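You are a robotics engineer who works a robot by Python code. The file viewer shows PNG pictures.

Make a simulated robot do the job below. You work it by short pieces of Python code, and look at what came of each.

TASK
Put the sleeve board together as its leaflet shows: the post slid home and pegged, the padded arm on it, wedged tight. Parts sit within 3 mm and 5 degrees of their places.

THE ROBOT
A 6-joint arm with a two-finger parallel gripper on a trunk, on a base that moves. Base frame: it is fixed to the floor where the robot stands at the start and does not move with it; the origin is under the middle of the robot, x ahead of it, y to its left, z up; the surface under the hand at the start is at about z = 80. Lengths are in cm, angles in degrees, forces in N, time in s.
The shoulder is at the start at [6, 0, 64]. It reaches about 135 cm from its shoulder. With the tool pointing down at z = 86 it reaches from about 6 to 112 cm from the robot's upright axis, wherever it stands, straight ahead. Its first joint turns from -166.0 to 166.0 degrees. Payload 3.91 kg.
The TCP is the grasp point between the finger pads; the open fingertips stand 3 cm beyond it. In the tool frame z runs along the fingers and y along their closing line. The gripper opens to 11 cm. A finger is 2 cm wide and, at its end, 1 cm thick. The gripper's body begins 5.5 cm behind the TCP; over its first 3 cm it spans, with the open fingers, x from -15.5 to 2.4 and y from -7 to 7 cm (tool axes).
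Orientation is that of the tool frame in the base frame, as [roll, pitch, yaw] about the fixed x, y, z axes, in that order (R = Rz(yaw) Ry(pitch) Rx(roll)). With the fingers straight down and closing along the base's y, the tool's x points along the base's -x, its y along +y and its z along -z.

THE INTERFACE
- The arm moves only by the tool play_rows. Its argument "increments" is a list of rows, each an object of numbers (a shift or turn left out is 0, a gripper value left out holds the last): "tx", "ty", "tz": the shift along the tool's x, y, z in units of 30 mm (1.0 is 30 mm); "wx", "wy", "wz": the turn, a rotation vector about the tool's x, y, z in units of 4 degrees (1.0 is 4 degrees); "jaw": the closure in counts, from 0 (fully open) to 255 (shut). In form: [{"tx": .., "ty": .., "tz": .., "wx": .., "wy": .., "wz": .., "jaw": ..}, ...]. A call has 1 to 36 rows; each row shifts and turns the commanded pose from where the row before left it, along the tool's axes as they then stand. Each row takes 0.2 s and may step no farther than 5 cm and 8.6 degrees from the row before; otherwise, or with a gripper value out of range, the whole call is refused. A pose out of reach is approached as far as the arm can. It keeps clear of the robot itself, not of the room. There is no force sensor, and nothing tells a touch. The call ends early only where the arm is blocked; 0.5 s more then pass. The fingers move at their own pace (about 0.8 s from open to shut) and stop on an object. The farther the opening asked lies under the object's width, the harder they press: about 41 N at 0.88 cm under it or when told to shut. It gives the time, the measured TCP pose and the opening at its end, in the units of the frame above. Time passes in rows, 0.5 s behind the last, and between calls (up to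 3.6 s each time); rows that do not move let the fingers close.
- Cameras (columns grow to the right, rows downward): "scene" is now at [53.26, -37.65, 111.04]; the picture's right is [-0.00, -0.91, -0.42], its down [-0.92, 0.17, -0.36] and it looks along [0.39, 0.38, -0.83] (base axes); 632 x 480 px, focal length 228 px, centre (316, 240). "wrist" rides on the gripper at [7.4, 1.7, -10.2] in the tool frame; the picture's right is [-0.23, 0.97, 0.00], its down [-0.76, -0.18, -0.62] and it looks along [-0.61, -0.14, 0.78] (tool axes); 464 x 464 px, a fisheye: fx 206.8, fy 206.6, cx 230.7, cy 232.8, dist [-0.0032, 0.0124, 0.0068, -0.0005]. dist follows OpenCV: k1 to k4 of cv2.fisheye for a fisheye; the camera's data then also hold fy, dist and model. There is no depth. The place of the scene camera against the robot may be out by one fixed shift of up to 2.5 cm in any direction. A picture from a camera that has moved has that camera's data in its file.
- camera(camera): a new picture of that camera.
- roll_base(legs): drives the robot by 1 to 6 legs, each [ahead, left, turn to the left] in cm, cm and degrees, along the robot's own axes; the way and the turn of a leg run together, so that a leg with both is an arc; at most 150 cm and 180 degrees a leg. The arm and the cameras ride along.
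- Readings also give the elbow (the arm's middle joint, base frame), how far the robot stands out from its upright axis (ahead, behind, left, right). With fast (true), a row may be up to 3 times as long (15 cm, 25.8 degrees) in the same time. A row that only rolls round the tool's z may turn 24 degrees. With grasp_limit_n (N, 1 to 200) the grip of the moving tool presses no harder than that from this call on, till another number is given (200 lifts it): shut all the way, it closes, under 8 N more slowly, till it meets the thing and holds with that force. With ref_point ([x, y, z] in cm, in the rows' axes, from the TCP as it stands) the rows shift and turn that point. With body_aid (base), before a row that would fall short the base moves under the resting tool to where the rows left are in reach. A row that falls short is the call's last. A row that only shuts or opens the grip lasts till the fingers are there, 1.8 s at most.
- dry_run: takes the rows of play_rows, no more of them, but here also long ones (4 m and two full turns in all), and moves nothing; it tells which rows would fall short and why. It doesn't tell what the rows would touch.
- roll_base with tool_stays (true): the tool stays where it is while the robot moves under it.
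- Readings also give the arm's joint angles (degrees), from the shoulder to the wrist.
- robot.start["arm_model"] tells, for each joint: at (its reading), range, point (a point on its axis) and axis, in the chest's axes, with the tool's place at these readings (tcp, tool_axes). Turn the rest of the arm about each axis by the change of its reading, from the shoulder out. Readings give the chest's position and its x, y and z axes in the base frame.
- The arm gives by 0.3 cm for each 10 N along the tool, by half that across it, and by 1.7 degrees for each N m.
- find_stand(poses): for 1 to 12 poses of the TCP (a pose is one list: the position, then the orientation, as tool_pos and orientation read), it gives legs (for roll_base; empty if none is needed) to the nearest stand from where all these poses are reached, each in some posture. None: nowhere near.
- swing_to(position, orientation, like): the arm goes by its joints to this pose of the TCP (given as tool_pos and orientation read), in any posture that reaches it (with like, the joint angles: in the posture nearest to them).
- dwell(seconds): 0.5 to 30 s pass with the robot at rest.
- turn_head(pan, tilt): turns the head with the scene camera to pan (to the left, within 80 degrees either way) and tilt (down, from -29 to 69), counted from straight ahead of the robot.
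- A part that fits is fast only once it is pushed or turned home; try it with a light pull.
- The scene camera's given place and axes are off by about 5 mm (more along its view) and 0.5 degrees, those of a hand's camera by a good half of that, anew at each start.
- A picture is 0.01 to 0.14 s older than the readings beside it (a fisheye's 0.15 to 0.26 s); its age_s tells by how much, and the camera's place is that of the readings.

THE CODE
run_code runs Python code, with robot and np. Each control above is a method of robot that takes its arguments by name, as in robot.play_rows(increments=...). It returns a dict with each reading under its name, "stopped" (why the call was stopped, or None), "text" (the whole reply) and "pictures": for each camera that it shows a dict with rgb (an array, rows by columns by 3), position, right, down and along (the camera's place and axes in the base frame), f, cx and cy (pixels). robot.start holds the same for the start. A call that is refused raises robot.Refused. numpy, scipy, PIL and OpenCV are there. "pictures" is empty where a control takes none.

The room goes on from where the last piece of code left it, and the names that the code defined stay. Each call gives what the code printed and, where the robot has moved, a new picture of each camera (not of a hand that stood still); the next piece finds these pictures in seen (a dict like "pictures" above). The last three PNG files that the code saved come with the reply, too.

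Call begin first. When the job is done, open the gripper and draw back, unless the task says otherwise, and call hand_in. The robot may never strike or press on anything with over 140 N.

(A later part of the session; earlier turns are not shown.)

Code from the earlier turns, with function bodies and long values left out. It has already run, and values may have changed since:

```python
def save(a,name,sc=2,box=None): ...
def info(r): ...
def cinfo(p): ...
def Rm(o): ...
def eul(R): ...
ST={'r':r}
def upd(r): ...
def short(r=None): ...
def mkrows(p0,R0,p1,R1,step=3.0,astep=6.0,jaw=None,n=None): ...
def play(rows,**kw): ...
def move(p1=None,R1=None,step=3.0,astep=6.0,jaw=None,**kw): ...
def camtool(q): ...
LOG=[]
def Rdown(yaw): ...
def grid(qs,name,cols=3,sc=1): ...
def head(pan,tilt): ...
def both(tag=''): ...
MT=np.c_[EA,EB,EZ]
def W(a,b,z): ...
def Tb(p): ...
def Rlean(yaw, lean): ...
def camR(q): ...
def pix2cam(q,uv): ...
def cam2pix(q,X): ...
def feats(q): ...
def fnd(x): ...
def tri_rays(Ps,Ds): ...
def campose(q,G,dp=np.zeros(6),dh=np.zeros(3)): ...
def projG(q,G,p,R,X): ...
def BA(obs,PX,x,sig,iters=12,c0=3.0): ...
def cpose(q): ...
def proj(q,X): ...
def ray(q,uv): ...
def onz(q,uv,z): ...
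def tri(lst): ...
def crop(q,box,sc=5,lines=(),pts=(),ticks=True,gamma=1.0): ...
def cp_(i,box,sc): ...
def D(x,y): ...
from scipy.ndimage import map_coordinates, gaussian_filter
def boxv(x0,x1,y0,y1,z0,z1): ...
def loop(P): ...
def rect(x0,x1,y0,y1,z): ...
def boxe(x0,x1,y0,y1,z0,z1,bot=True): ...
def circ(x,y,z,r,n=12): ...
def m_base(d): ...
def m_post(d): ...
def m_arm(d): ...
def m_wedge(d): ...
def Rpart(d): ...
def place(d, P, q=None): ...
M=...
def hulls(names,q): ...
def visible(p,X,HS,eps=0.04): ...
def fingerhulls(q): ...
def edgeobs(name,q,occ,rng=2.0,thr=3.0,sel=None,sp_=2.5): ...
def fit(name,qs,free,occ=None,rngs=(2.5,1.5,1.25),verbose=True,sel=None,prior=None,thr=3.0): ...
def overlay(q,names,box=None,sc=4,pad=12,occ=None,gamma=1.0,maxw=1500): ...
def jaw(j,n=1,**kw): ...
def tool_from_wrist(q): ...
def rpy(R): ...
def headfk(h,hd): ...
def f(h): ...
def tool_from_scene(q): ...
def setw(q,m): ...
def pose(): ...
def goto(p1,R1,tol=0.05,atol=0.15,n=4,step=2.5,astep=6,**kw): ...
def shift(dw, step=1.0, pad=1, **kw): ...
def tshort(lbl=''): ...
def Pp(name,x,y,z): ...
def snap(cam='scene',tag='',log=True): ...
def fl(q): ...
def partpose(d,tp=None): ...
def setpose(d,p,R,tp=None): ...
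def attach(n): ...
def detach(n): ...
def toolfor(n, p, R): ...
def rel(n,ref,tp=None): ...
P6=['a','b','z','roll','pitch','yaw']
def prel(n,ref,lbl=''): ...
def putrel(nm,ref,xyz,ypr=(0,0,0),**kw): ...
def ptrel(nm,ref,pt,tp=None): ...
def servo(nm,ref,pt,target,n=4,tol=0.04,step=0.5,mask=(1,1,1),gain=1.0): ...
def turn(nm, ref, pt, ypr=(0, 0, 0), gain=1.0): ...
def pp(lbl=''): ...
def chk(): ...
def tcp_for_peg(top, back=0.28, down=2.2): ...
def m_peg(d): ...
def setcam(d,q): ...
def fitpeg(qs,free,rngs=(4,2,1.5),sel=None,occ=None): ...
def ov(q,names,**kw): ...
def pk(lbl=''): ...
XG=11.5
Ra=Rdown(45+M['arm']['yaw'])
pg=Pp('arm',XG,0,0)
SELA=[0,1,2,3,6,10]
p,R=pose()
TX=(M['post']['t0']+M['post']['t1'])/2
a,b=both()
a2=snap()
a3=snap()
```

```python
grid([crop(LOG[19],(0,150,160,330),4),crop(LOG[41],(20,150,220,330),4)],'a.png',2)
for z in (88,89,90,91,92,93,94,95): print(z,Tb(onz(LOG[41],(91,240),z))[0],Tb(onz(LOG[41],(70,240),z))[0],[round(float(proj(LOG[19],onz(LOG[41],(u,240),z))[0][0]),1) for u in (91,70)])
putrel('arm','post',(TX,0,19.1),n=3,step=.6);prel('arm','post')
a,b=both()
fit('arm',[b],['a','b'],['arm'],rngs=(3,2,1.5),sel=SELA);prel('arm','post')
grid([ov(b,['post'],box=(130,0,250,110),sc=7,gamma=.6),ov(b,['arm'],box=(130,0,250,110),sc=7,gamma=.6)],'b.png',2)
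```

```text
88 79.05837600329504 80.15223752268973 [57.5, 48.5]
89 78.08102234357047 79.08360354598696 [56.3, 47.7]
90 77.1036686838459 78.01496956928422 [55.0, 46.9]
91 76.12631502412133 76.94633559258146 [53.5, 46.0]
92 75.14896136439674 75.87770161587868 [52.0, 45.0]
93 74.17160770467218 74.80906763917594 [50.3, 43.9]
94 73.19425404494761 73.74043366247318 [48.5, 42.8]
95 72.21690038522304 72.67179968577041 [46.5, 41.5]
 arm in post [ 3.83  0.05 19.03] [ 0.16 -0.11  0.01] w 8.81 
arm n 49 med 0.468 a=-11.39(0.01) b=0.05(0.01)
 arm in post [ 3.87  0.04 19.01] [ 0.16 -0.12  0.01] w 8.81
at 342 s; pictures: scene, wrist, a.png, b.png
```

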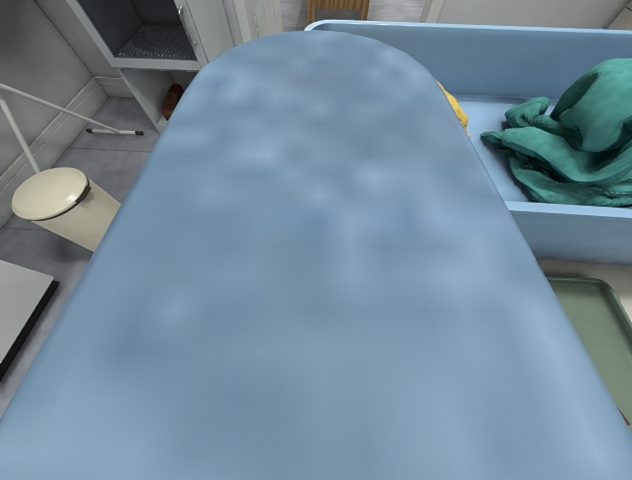

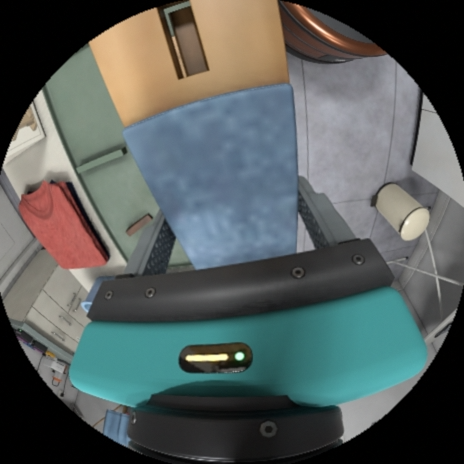

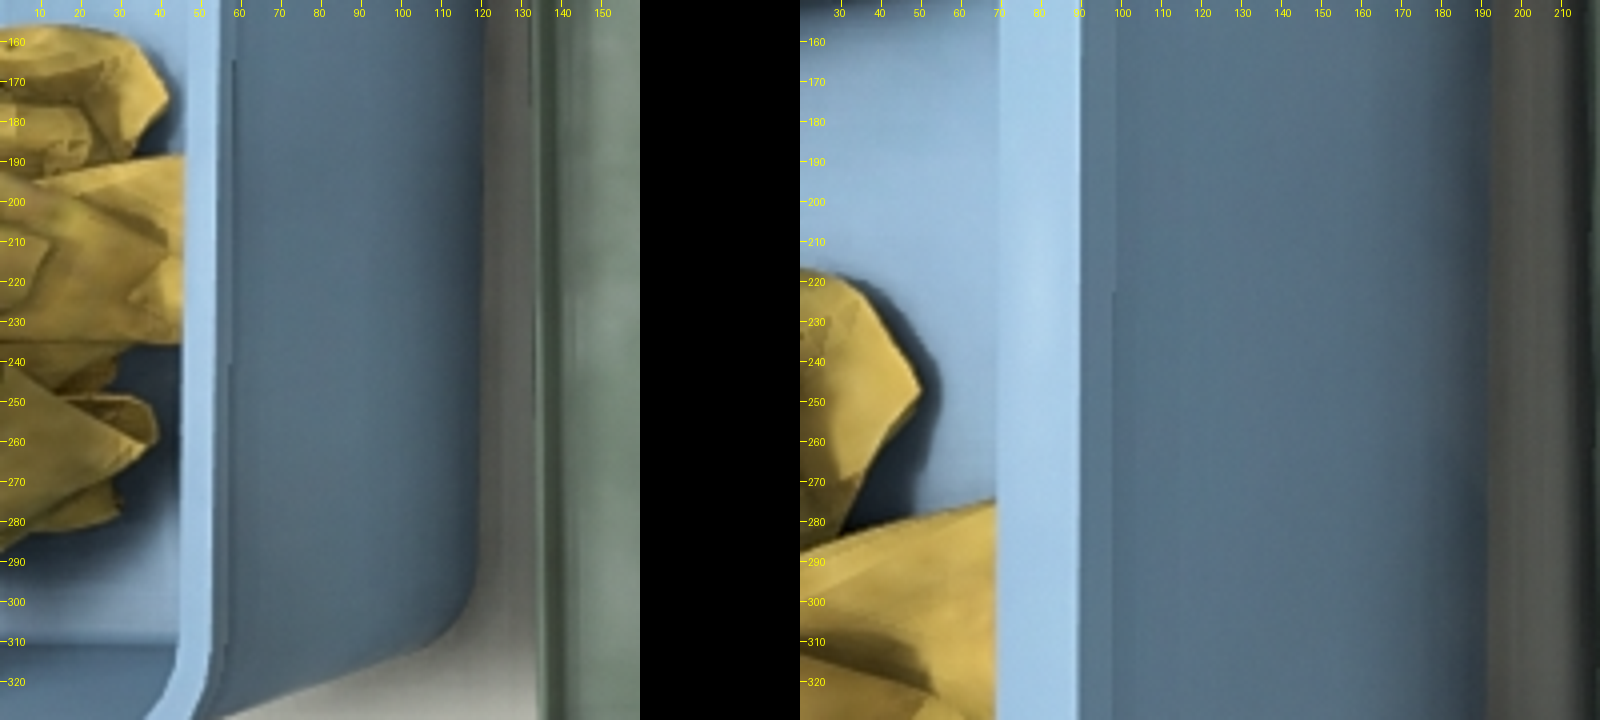

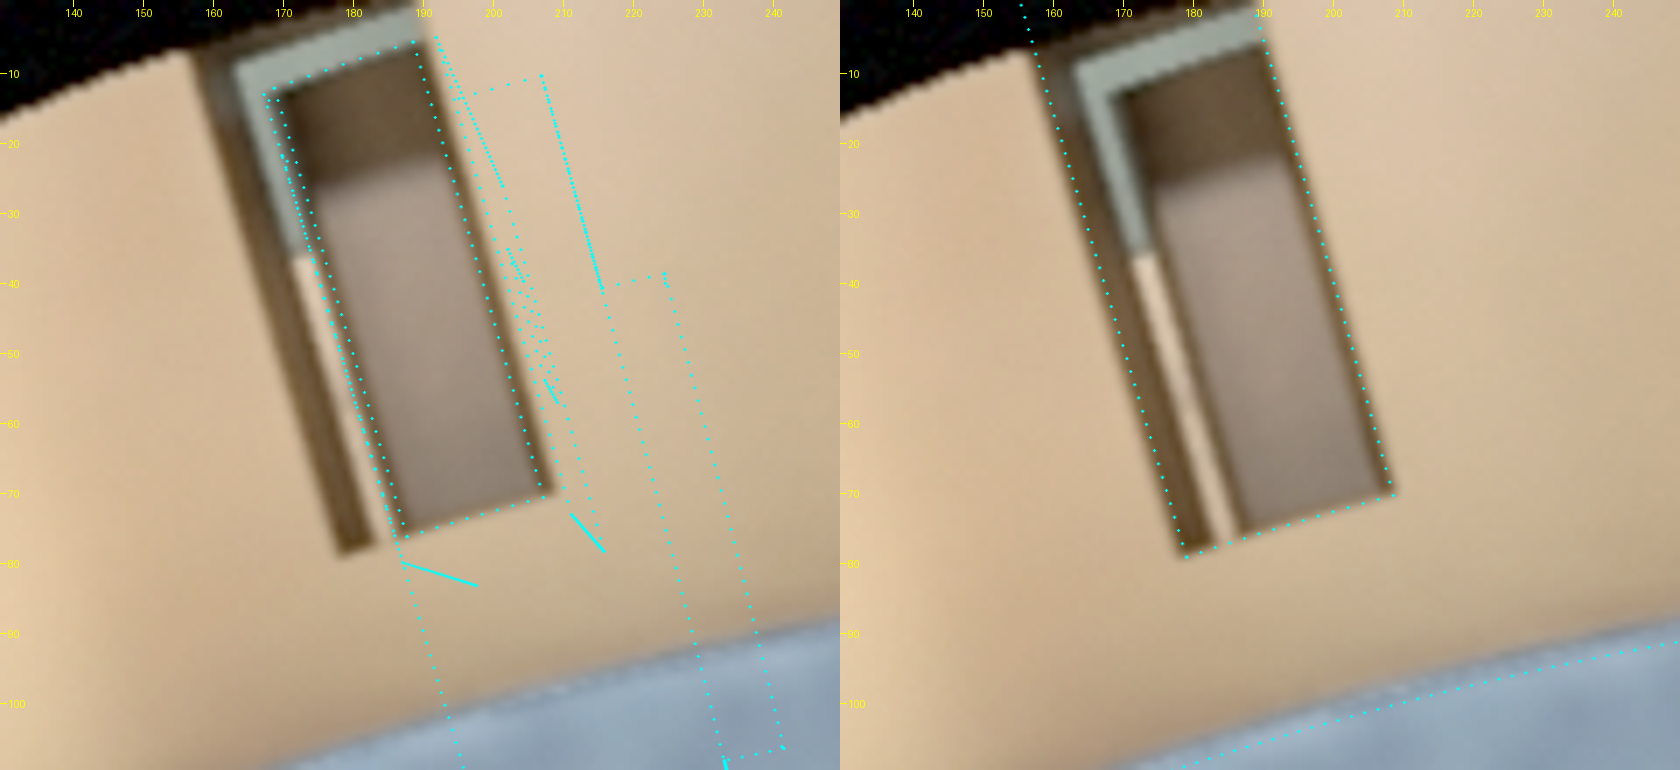

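```python
servo('arm','post',(0,0,0),(TX,0.02,18.9),n=3,step=.2,tol=.04,gain=.8);prel('arm','post')
for k in range(4):
    shift([0,0,-.3],step=.15,pad=2);prel('arm','post')
a,b=both()
fit('arm',[b],['a','b'],['arm'],rngs=(3,2,1.5),sel=SELA);prel('arm','post')
grid([ov(b,['post'],box=(130,0,250,110),sc=7,gamma=.6),ov(b,['arm'],box=(130,0,250,110),sc=7,gamma=.6)],'b.png',2)
```

```text
arm in post [ 3.77  0.03 18.87] [ 0.16 -0.12  0.01] w 8.81 
 arm in post [ 3.73  0.05 18.58] [ 0.16 -0.11  0.01] w 8.81 
 arm in post [ 3.78  0.08 18.37] [0.14 0.1  0.09] w 8.81 
 arm in post [ 3.79  0.09 18.06] [0.12 0.13 0.1 ] w 8.81 
 arm in post [ 3.77  0.08 17.76] [ 0.16  0.02 -0.01] w 8.81 
arm n 24 med 0.055 a=-11.51(0.01) b=0.02(0.01)
 arm in post [ 3.65  0.05 17.71] [ 0.15 -0.08  0.02] w 8.8
at 348 s; pictures: scene, wrist, b.png
```

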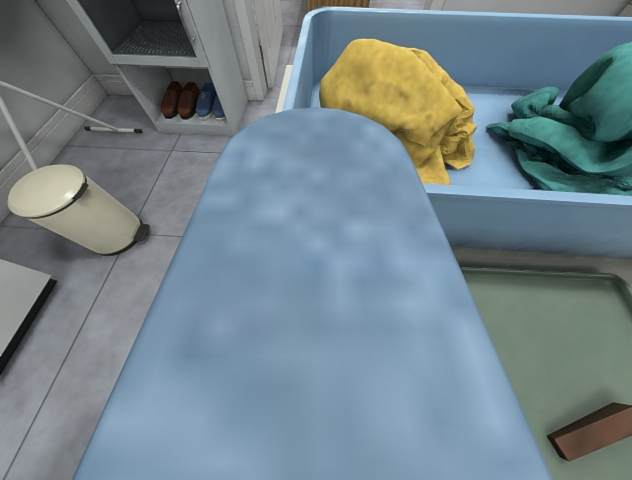

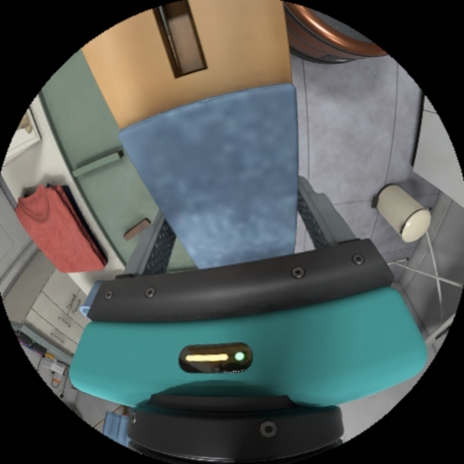

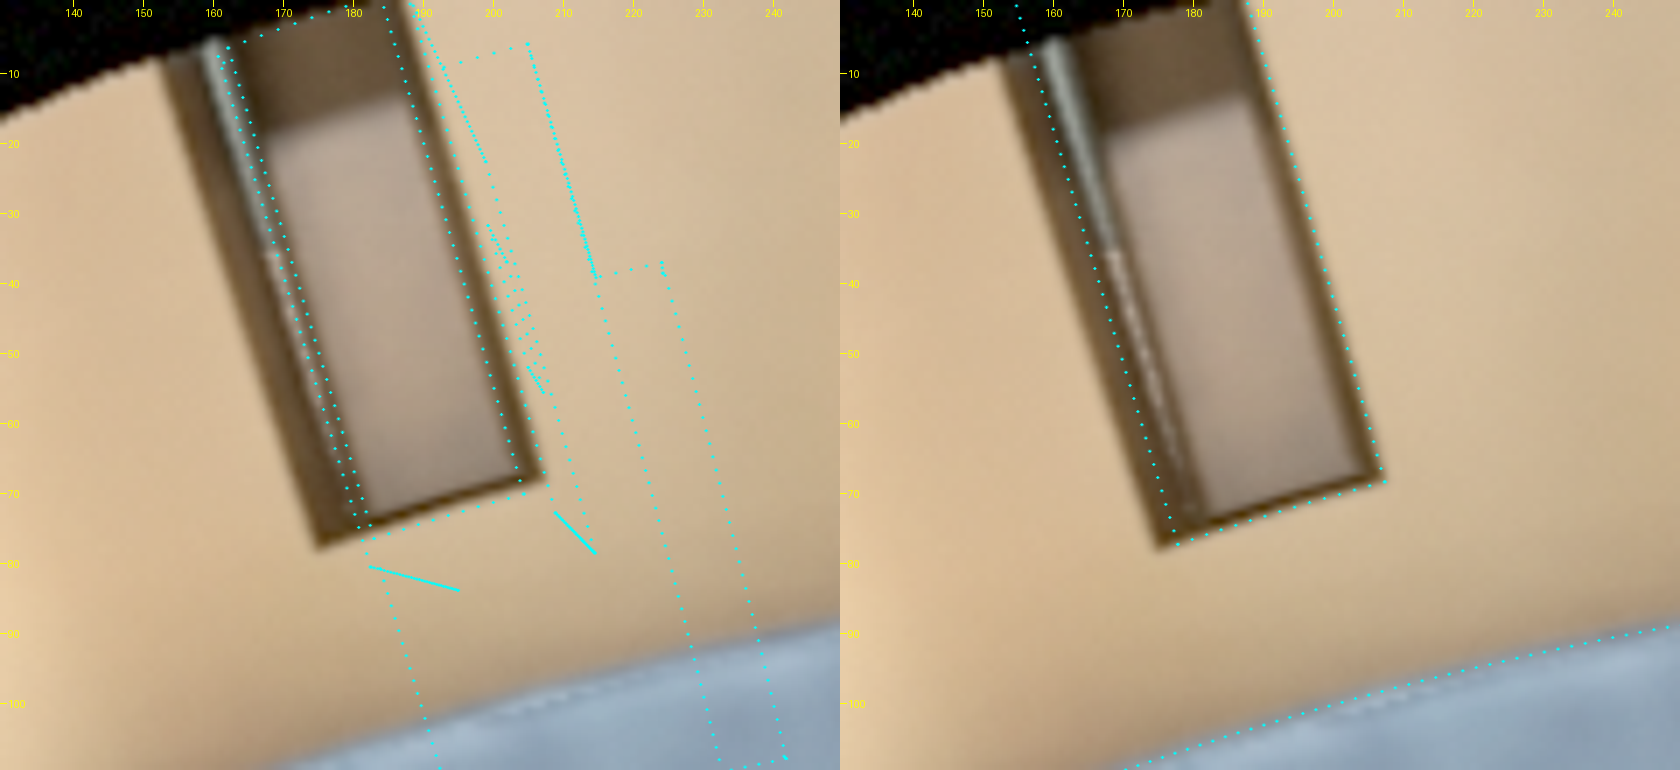

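```python
M['arm'].update(a=-11.4,b=0.05,pitch=3,z=-0.7)
best=None
for pit in (2,3,4,5):
    d=dict(M['arm']);d.update(pitch=pit,z=-1.29+10.5*np.sin(np.radians(pit+.3)))
    tip=place(d,[[d['x1']+d['w1'],0,d['ph']]],a);print(pit,proj(a,tip))
```

```text
2 [[314.386  67.131]]
3 [[314.39   81.816]]
4 [[314.391  95.316]]
5 [[314.391 107.807]]
at 348 s; pictures: none, as the robot has not moved
```

```python
M['arm'].update(pitch=5,z=-1.29+10.5*np.sin(np.radians(5.3)),a=-11.4,b=0.05)
fit('arm',[a,b],P6,['arm'],rngs=(5,3,2,1.5));prel('arm','post')
fit('arm',[b],['a','b'],['arm'],rngs=(2,1.5),sel=SELA);prel('arm','post')
for pt in [(-2.55,0,-1.75),(2.55,0,-1.75)]: print(ptrel('arm','post',pt)[0])
print(M['post']['t0'],M['post']['t1'],M['post']['th'],M['post']['tc'])
grid([ov(b,['arm'],box=(60,0,420,300),sc=2.4),ov(a,['arm'],box=(0,0,632,480),sc=1.4)],'a.png',2)
grid([crop(LOG[i],(140,0,230,100),8,gamma=.6) for i in (-3,-1)],'b.png',2)
```

```text
arm n 148 med 0.173 a=-11.40(0.01) b=0.07(0.01) z=-0.39(0.02) roll=-0.60(0.21) pitch=4.80(0.03) yaw=-0.12(0.02)
 arm in post [ 3.76  0.1  18.61] [-0.45  5.03 -0.03] w 8.8 
arm n 39 med 0.087 a=-11.40(0.01) b=0.07(0.01)
 arm in post [ 3.75  0.1  18.61] [-0.45  5.03 -0.03] w 8.8 
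[ 1.061  0.088 17.089]
[ 6.141  0.085 16.642]
1.3039674577007878 6.272155506903061 16.925762496251124 16.504291131647292
at 348 s; pictures: a.png, b.png
```

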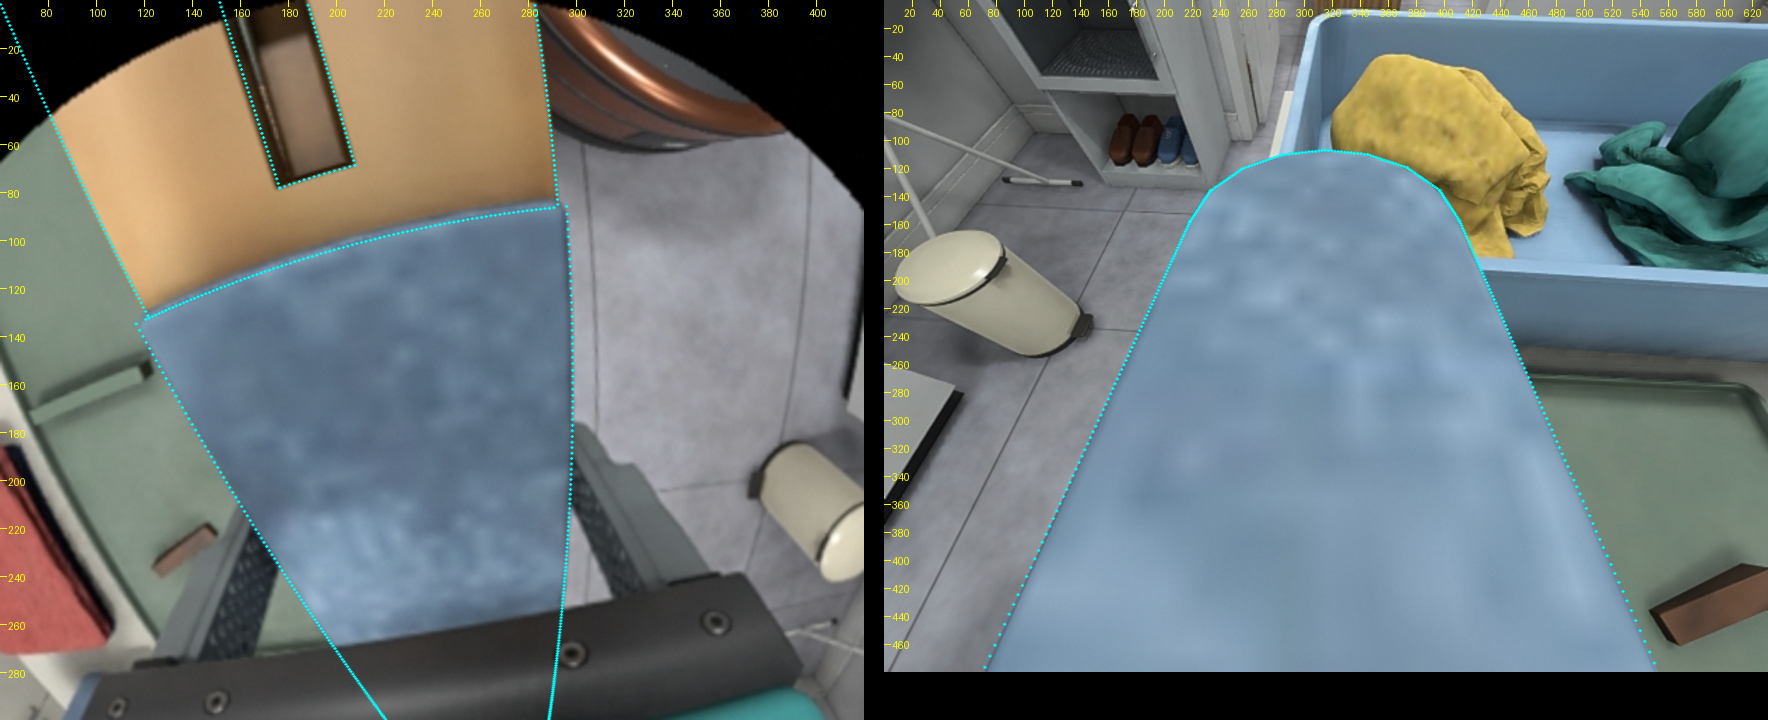

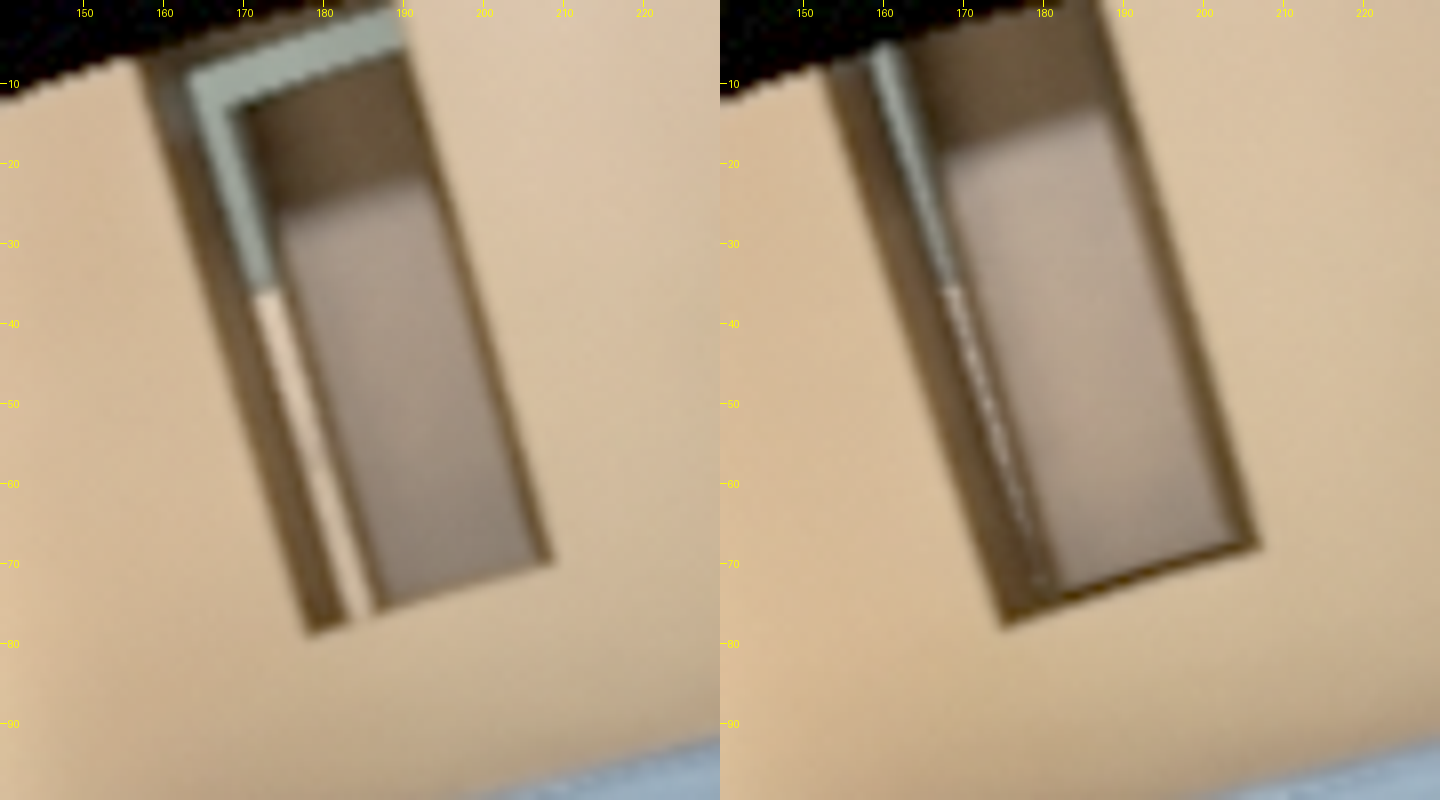

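```python
shift([0,0,1.0],step=.3,pad=2)
a,b=both()
def fitarm(a,b,rngs=(4,2.5,1.5)):
    # pitch first from the nose's place in the scene picture, turning about the grip
    d=M['arm'];im=np.asarray(a['rgb'],float)
    piv=np.array([10.5,0,-.9]);c=Rpart(d)@piv+[d['a'],d['b'],d['z']]
    best=None;d0=dict(d)
    for dp in np.arange(-4,4.01,.25):
        dd=dict(d0);dd['pitch']+=dp;dd['a'],dd['b'],dd['z']=map(float,c-Rpart(dd)@piv)
        E_=place(dd,np.array(m_arm(dd)[0]).reshape(-1,3),a).reshape(-1,2,3)[14:22];U=proj(a,E_.mean(1))
        ok=(U[:,1]>5)&(U[:,1]<470);U=U[ok]
        if not len(U):continue
        g=sum(np.abs(map_coordinates(im[...,k],[U[:,1]+2,U[:,0]],order=1)-map_coordinates(im[...,k],[U[:,1]-2,U[:,0]],order=1)).sum() for k in range(3))
        if best is None or g>best[0]:best=(g,dd)
    d.update(best[1])
    fit('arm',[a,b],['a','b','z','pitch','yaw'],['arm'],rngs=rngs,verbose=False)
    fit('arm',[b],['a','b'],['arm'],rngs=(2,1.5),sel=SELA,verbose=False)
    print('   in hand',{k:round(d[k],2) for k in P6})
M['arm']['roll']=-.2
fitarm(a,b);prel('arm','post')
turn('arm','post',(0,0,0));prel('arm','post')
a,b=both();fitarm(a,b);prel('arm','post')
grid([ov(b,['post'],box=(130,0,250,110),sc=7,gamma=.6),ov(b,['arm'],box=(130,0,250,110),sc=7,gamma=.6),ov(a,['arm'],box=(0,0,632,480),sc=1.3)],'b.png',2)
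```

```text
in hand {'a': -11.39, 'b': 0.06, 'z': -0.36, 'roll': -0.2, 'pitch': 4.87, 'yaw': -0.13}
 arm in post [ 3.69  0.   19.61] [-0.04  5.06 -0.05] w 8.8 
 arm in post [ 3.73  0.06 19.7 ] [-0.36  0.25 -0.02] w 8.8 
   in hand {'a': -11.38, 'b': 0.07, 'z': -0.33, 'roll': -0.2, 'pitch': 5.03, 'yaw': -0.14}
 arm in post [ 3.76  0.08 19.73] [-0.36  0.44 -0.03] w 8.8
at 351 s; pictures: scene, wrist, b.png
```

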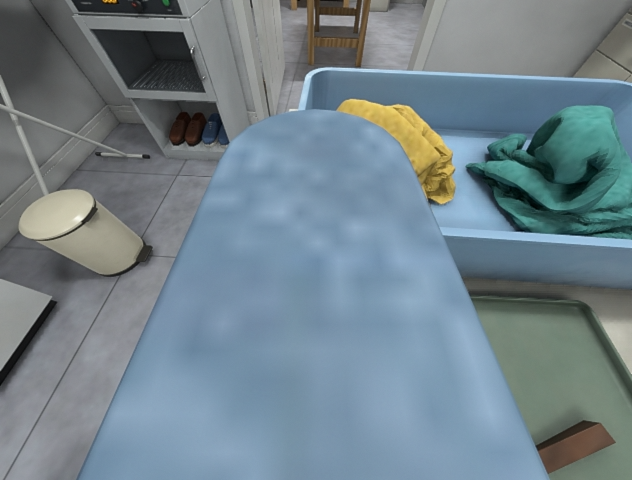

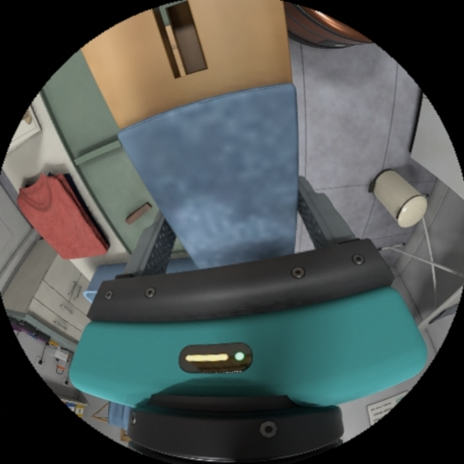

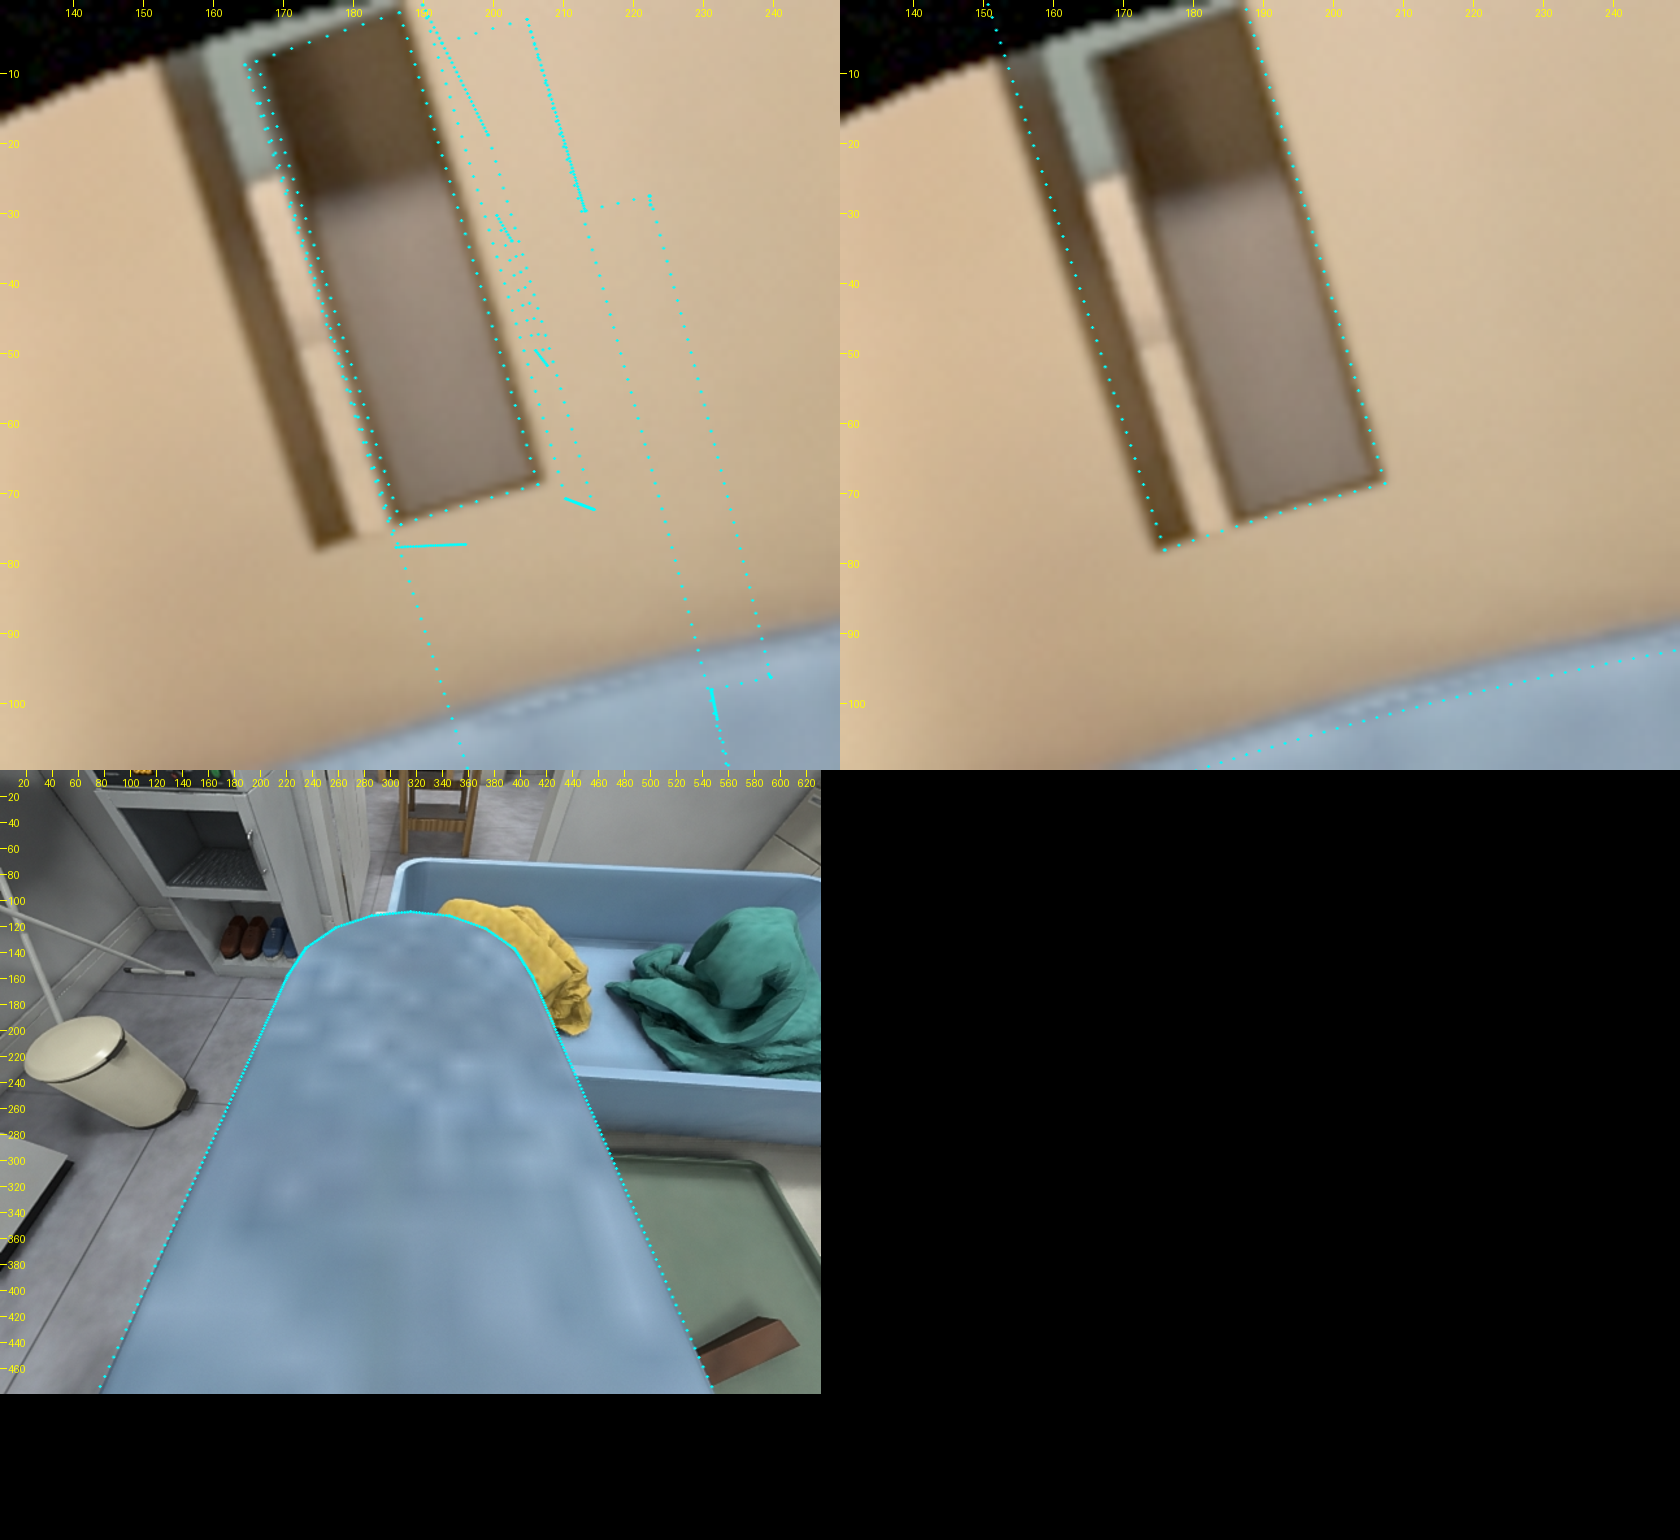

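```python
MB=(0,0,-1.75)
def pa(lbl=''):
    x_,o=ptrel('arm','post',MB);print(lbl,'mortise bottom',np.round(x_,2),np.round(o,2),'pitch in hand',round(M['arm']['pitch'],2),ST['r']['width'],ST['r']['stopped'] or '');return x_,o
def look():
    a=snap();b=snap('wrist');import io,contextlib
    with contextlib.redirect_stdout(io.StringIO()): fitarm(a,b)
    return a,b
turn('arm','post',MB,(0,-.2,0),gain=.8);pa()
servo('arm','post',MB,(3.84,0.0,17.15),n=4,step=.25,tol=.035,gain=.7);a,b=look();pa()
p_0=M['arm']['pitch']
for k in range(6):
    x_,o=ptrel('arm','post',MB)
    cor=np.clip((np.array([3.84,0,0])-x_)*[.5,.5,0],-.04,.04)
    shift(partpose(M['post'])[1]@(cor+[0,0,-.18]),step=.1,pad=3);a,b=look();pa()
    if abs(M['arm']['pitch']-p_0)>0.5: print('pivoting');break
grid([ov(b,['post'],box=(130,0,250,110),sc=7,gamma=.6),ov(b,['arm'],box=(130,0,250,110),sc=7,gamma=.6)],'b.png',2)
```

```text
mortise bottom [ 3.71  0.11 17.94] [ 0.13 -0.03 -0.02] pitch in hand 5.03 8.8 
 mortise bottom [ 3.86 -0.02 17.14] [ 0.1  -0.01 -0.01] pitch in hand 5.1 8.8 
 mortise bottom [ 3.79  0.02 16.92] [ 0.09  0.01 -0.02] pitch in hand 5.13 8.8 
 mortise bottom [ 3.85  0.04 16.75] [ 0.1   0.04 -0.02] pitch in hand 5.14 8.8 
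 mortise bottom [ 3.85  0.   16.65] [ 0.09  0.57 -0.02] pitch in hand 5.62 8.8 
pivoting
at 359 s; pictures: scene, wrist, b.png
```

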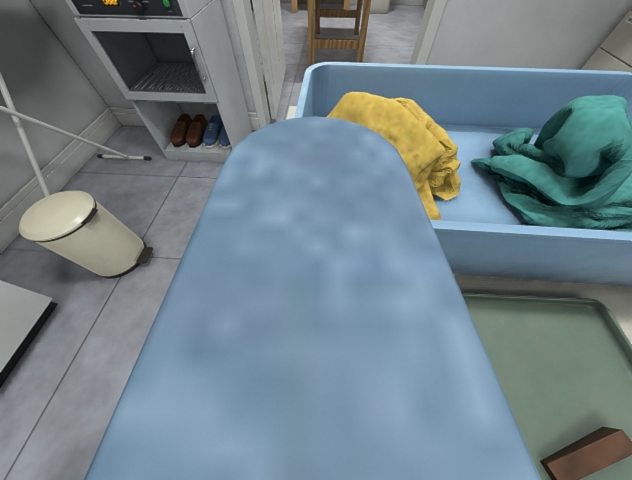

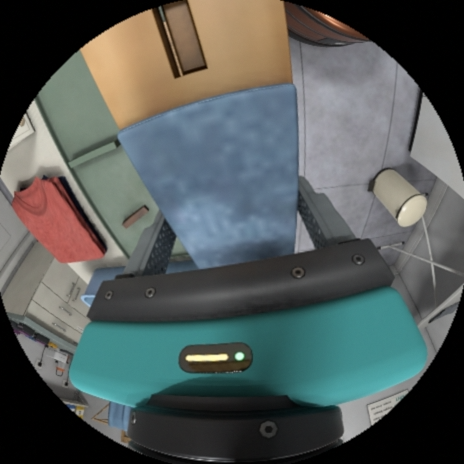

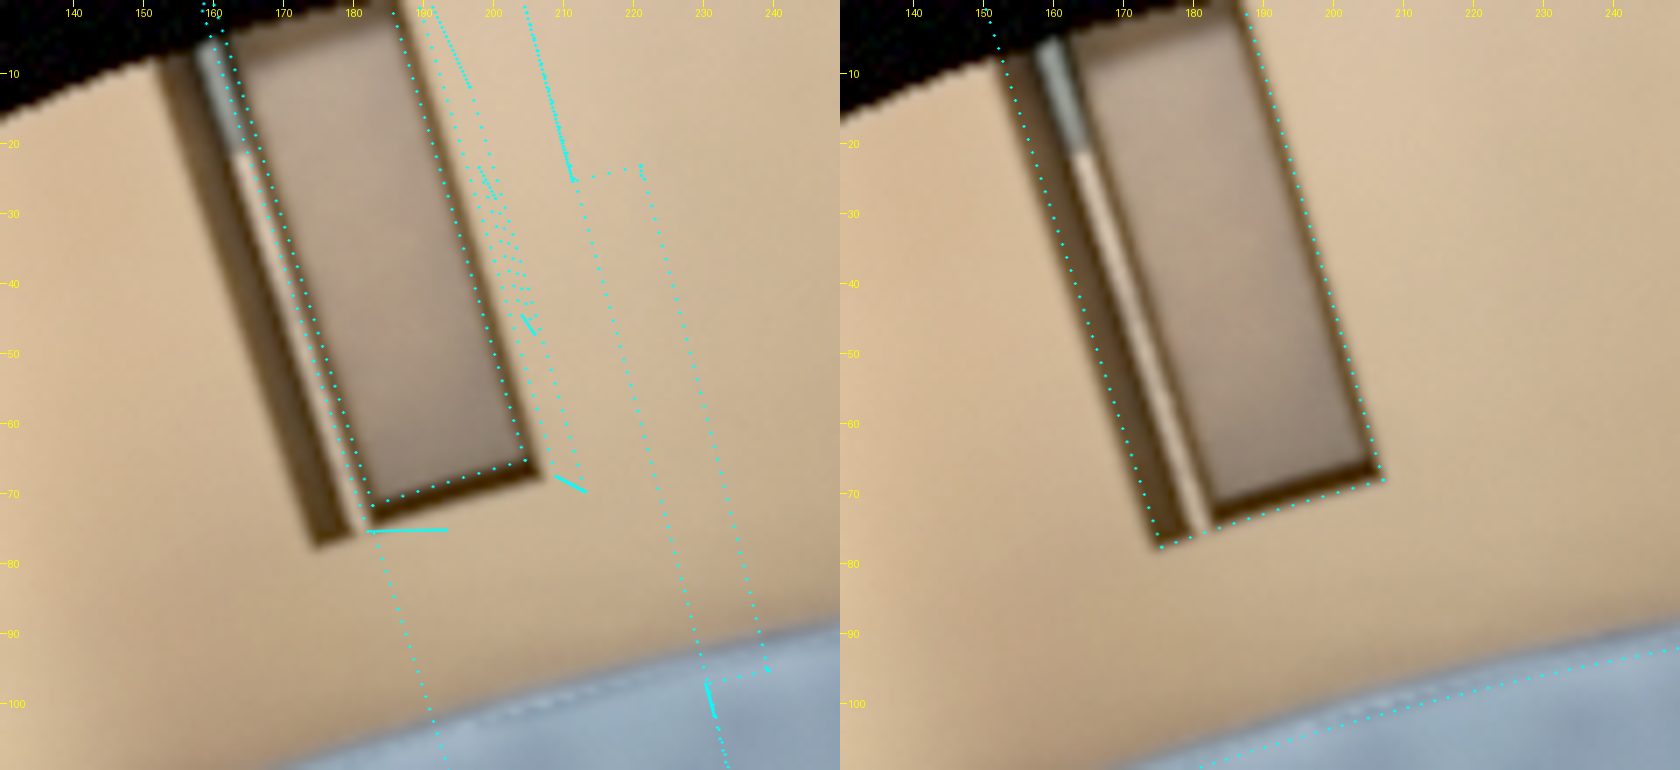

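```python
d0=dict(M['arm'])
fit('arm',[b],['a','b','mw'],['arm'],rngs=(2,1.5),sel=[0,1,2,3]);pa()
SELA=[0,1,2,3]
turn('arm','post',MB,(0,-.1,0),gain=.8);pa()
servo('arm','post',MB,(3.80,0.02,16.8),n=4,step=.25,tol=.03,gain=.7);a,b=look();pa()
p_0=M['arm']['pitch']
for k in range(6):
    x_,o=ptrel('arm','post',MB)
    cor=np.clip((np.array([3.80,0.02,0])-x_)*[.5,.5,0],-.03,.03)
    shift(partpose(M['post'])[1]@(cor+[0,0,-.12]),step=.1,pad=3);a,b=look();pa()
    if abs(M['arm']['pitch']-p_0)>0.5: print('pivoting');break
grid([ov(b,['post'],box=(130,0,250,110),sc=7,gamma=.6),ov(b,['arm'],box=(130,0,250,110),sc=7,gamma=.6)],'b.png',2)
```

```text
arm n 35 med 0.03 a=-11.40(0.01) b=0.04(0.00) mw=0.85(0.00)
 mortise bottom [ 3.84 -0.03 16.65] [ 0.09  0.57 -0.02] pitch in hand 5.62 8.8 
 mortise bottom [ 3.83 -0.   16.63] [ 0.12 -0.25  0.  ] pitch in hand 5.62 8.8 
 mortise bottom [ 3.78  0.02 16.81] [ 0.13 -0.04  0.05] pitch in hand 5.81 8.8 
 mortise bottom [ 3.82 -0.05 16.71] [ 0.13 -0.01  0.04] pitch in hand 5.85 8.8 
 mortise bottom [ 3.82 -0.   16.63] [0.13 0.1  0.05] pitch in hand 5.92 8.8 
 mortise bottom [ 3.77  0.03 16.51] [0.13 0.13 0.06] pitch in hand 5.99 8.8 
 mortise bottom [ 3.81 -0.02 16.39] [0.14 0.21 0.05] pitch in hand 6.05 8.8 
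 mortise bottom [ 3.75  0.02 16.27] [0.13 0.23 0.06] pitch in hand 6.08 8.8 
 mortise bottom [ 3.78  0.05 16.15] [0.12 0.25 0.09] pitch in hand 6.1 8.8
at 367 s; pictures: scene, wrist, b.png
```

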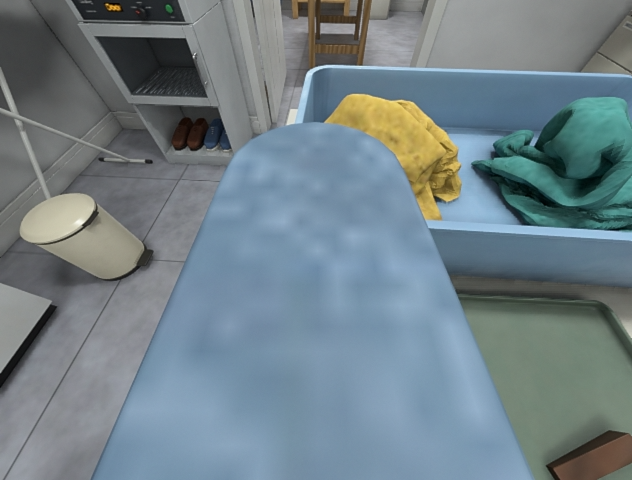

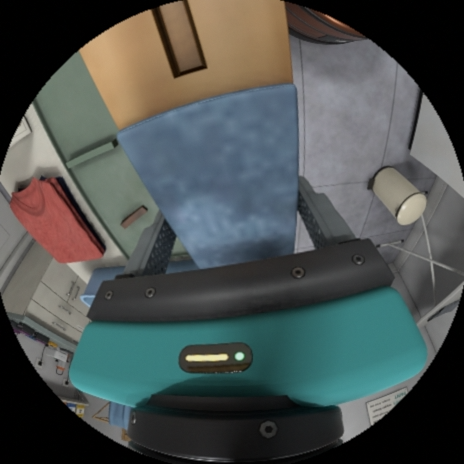

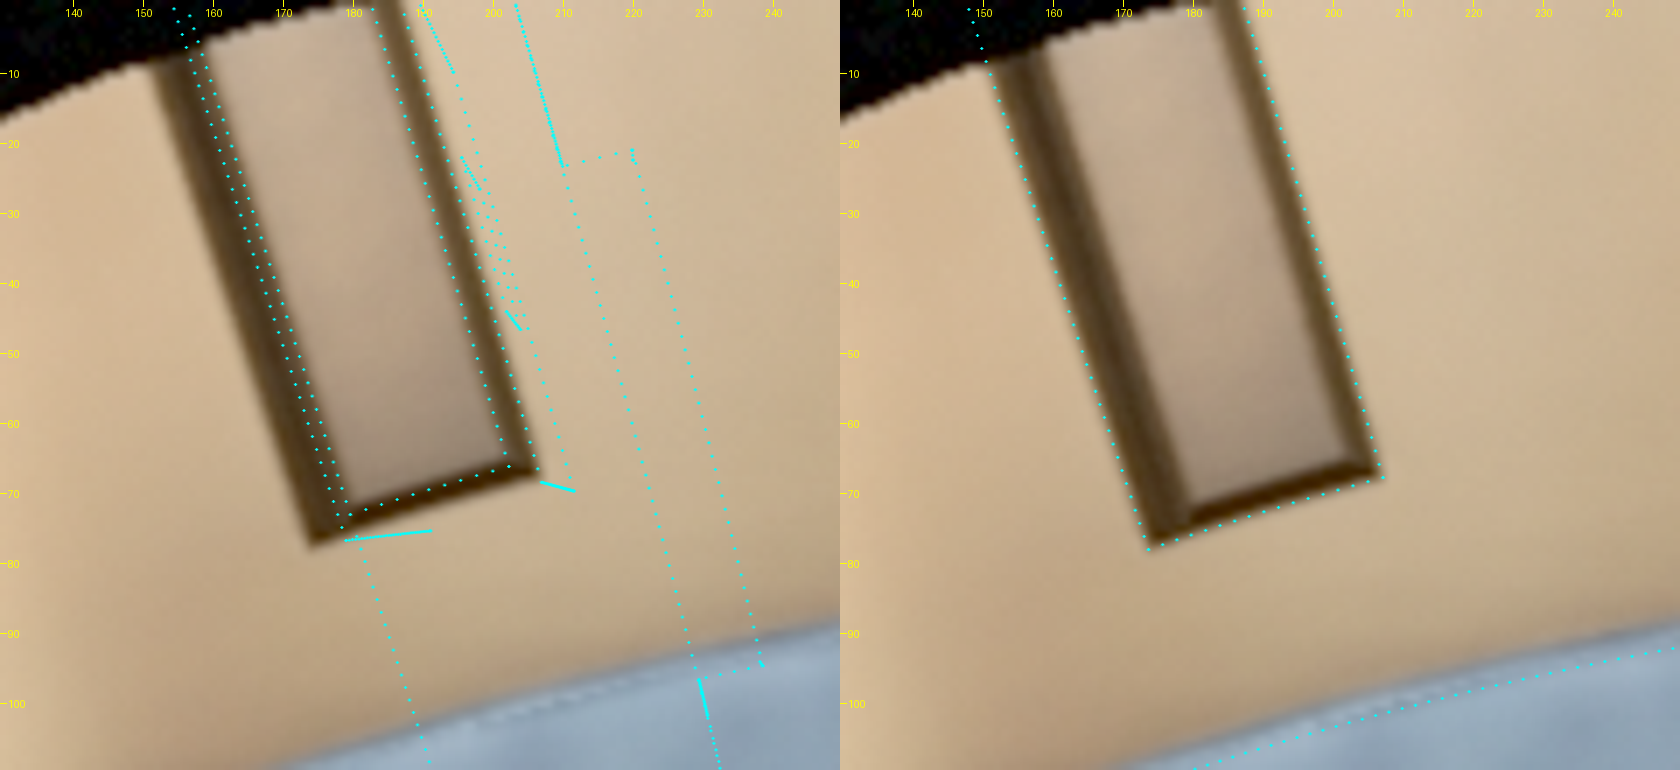

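```python
PIV=np.array([10.5,0,-.9])
def trackpitch():
    a=snap();d=M['arm'];c=Rpart(d)@PIV+[d['a'],d['b'],d['z']];im=gaussian_filter(np.asarray(a['rgb'],float),(1,1,0))
    sc=[];dps=np.arange(-3,3.01,.04)
    for dp in dps:
        dd=dict(d);dd['pitch']+=dp;dd['a'],dd['b'],dd['z']=map(float,c-Rpart(dd)@PIV)
        E_=place(dd,np.array(m_arm(dd)[0]).reshape(-1,3),a).reshape(-1,2,3)[14:22];U=proj(a,np.r_[E_.mean(1),E_[:,0]*.75+E_[:,1]*.25,E_[:,0]*.25+E_[:,1]*.75])
        sc.append((sum(np.clip(np.abs(map_coordinates(im[...,k],[U[:,1]+1,U[:,0]],order=1)-map_coordinates(im[...,k],[U[:,1]-1,U[:,0]],order=1)),0,25).sum() for k in range(3)),dd))
    d.update(sc[int(np.argmax(gaussian_filter(np.array([s[0] for s in sc]),1.5)))][1]);return a
trackpitch();pa()
for k in range(16):
    x_,o=ptrel('arm','post',MB)
    if x_[2]<12.3:break
    if o[1]>0.45: turn('arm','post',MB,(o[0],-.1,o[2]),gain=.8);x_,o=ptrel('arm','post',MB)
    p_0=M['arm']['pitch']
    cor=np.clip((np.array([3.80,0.02,0])-x_)*[.4,.4,0],-.03,.03)
    shift(partpose(M['post'])[1]@(cor+[0,0,-.3]),step=.15,pad=2);a=trackpitch();pa()
    if abs(M['arm']['pitch']-p_0)>0.8: print('pivoting');break
b=snap('wrist')
grid([ov(b,['post','arm'],box=(100,0,300,150),sc=4,gamma=.7),ov(a,['arm'],box=(0,0,632,480),sc=1.3)],'b.png',2)
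```

```text
mortise bottom [ 3.78  0.05 16.15] [0.12 0.25 0.09] pitch in hand 6.1 8.8 
 mortise bottom [ 3.78 -0.01 15.97] [0.15 0.89 0.06] pitch in hand 6.74 8.8 
 mortise bottom [ 3.77  0.04 15.76] [0.19 0.53 0.07] pitch in hand 7.22 8.8 
 mortise bottom [ 3.75  0.03 15.5 ] [0.22 0.33 0.09] pitch in hand 7.3 8.8 
 mortise bottom [ 3.74  0.05 15.46] [0.21 1.84 0.18] pitch in hand 8.82 8.8 
pivoting
at 373 s; pictures: scene, wrist, b.png
```

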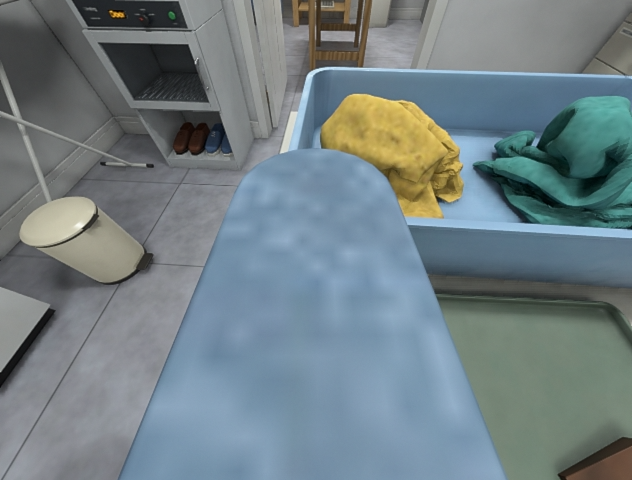

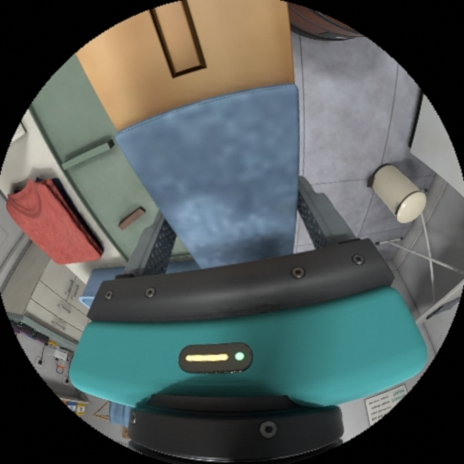

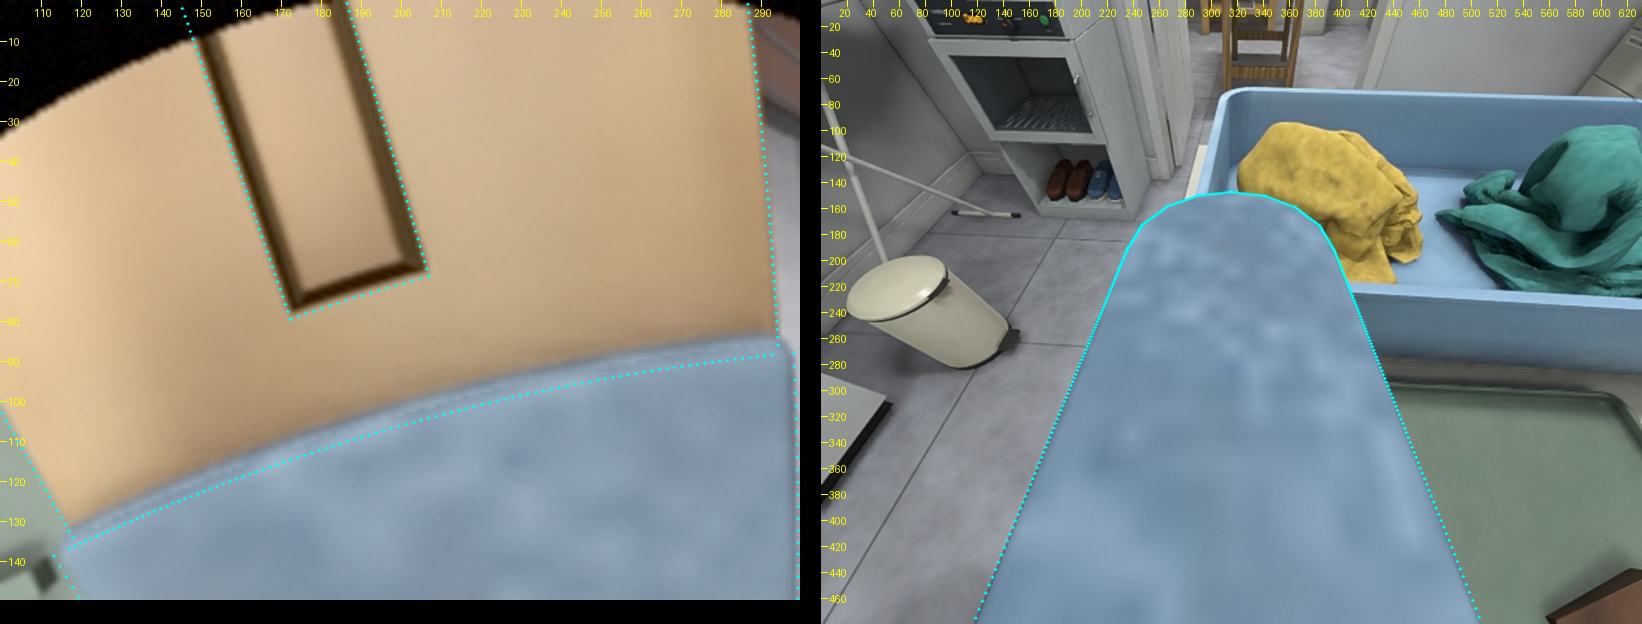

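```python
fit('arm',[b],['a','b'],['arm'],rngs=(2,1.5),sel=[0,1,2,3]);pa()
turn('arm','post',MB,(0.2,-.1,0.1),gain=1);a=trackpitch();pa()
x_,o=ptrel('arm','post',MB)
shift(partpose(M['post'])[1]@np.array([3.80-x_[0],(0.02-x_[1])*.5,0]),step=.1,pad=3);a=trackpitch();b=snap('wrist')
fit('arm',[b],['a','b'],['arm'],rngs=(2,1.5),sel=[0,1,2,3]);pa()
def down(nmax,dz=.25,X=3.80):
    for k in range(nmax):
        x_,o=ptrel('arm','post',MB)
        if x_[2]<12.2:break
        if o[1]>0.45: turn('arm','post',MB,(o[0],-.1,o[2]),gain=.8);x_,o=ptrel('arm','post',MB)
        p_0=M['arm']['pitch']
        cor=np.clip((np.array([X,0.02,0])-x_)*[.4,.4,0],-.03,.03)
        shift(partpose(M['post'])[1]@(cor+[0,0,-dz]),step=.13,pad=2);a=trackpitch();pa()
        if abs(M['arm']['pitch']-p_0)>0.8: print('pivoting');break
    return a,snap('wrist')
a,b=down(14)
grid([ov(b,['post','arm'],box=(100,0,300,150),sc=4,gamma=.7),ov(a,['arm'],box=(0,0,632,480),sc=1.3)],'b.png',2)
```

```text
arm n 33 med 0.118 a=-11.37(0.01) b=0.05(0.01)
 mortise bottom [ 3.67  0.06 15.45] [0.21 1.84 0.18] pitch in hand 8.82 8.8 
 mortise bottom [ 3.62 -0.02 15.46] [0.27 0.14 0.13] pitch in hand 8.9 8.8 
arm n 32 med 0.07 a=-11.31(0.01) b=0.04(0.00)
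 mortise bottom [ 3.68 -0.02 16.03] [0.25 3.1  0.19] pitch in hand 11.9 8.8 
 mortise bottom [ 3.83  0.   15.31] [ 0.02 -1.96  0.16] pitch in hand 9.5 8.8 
pivoting
at 376 s; pictures: scene, wrist, b.png
```

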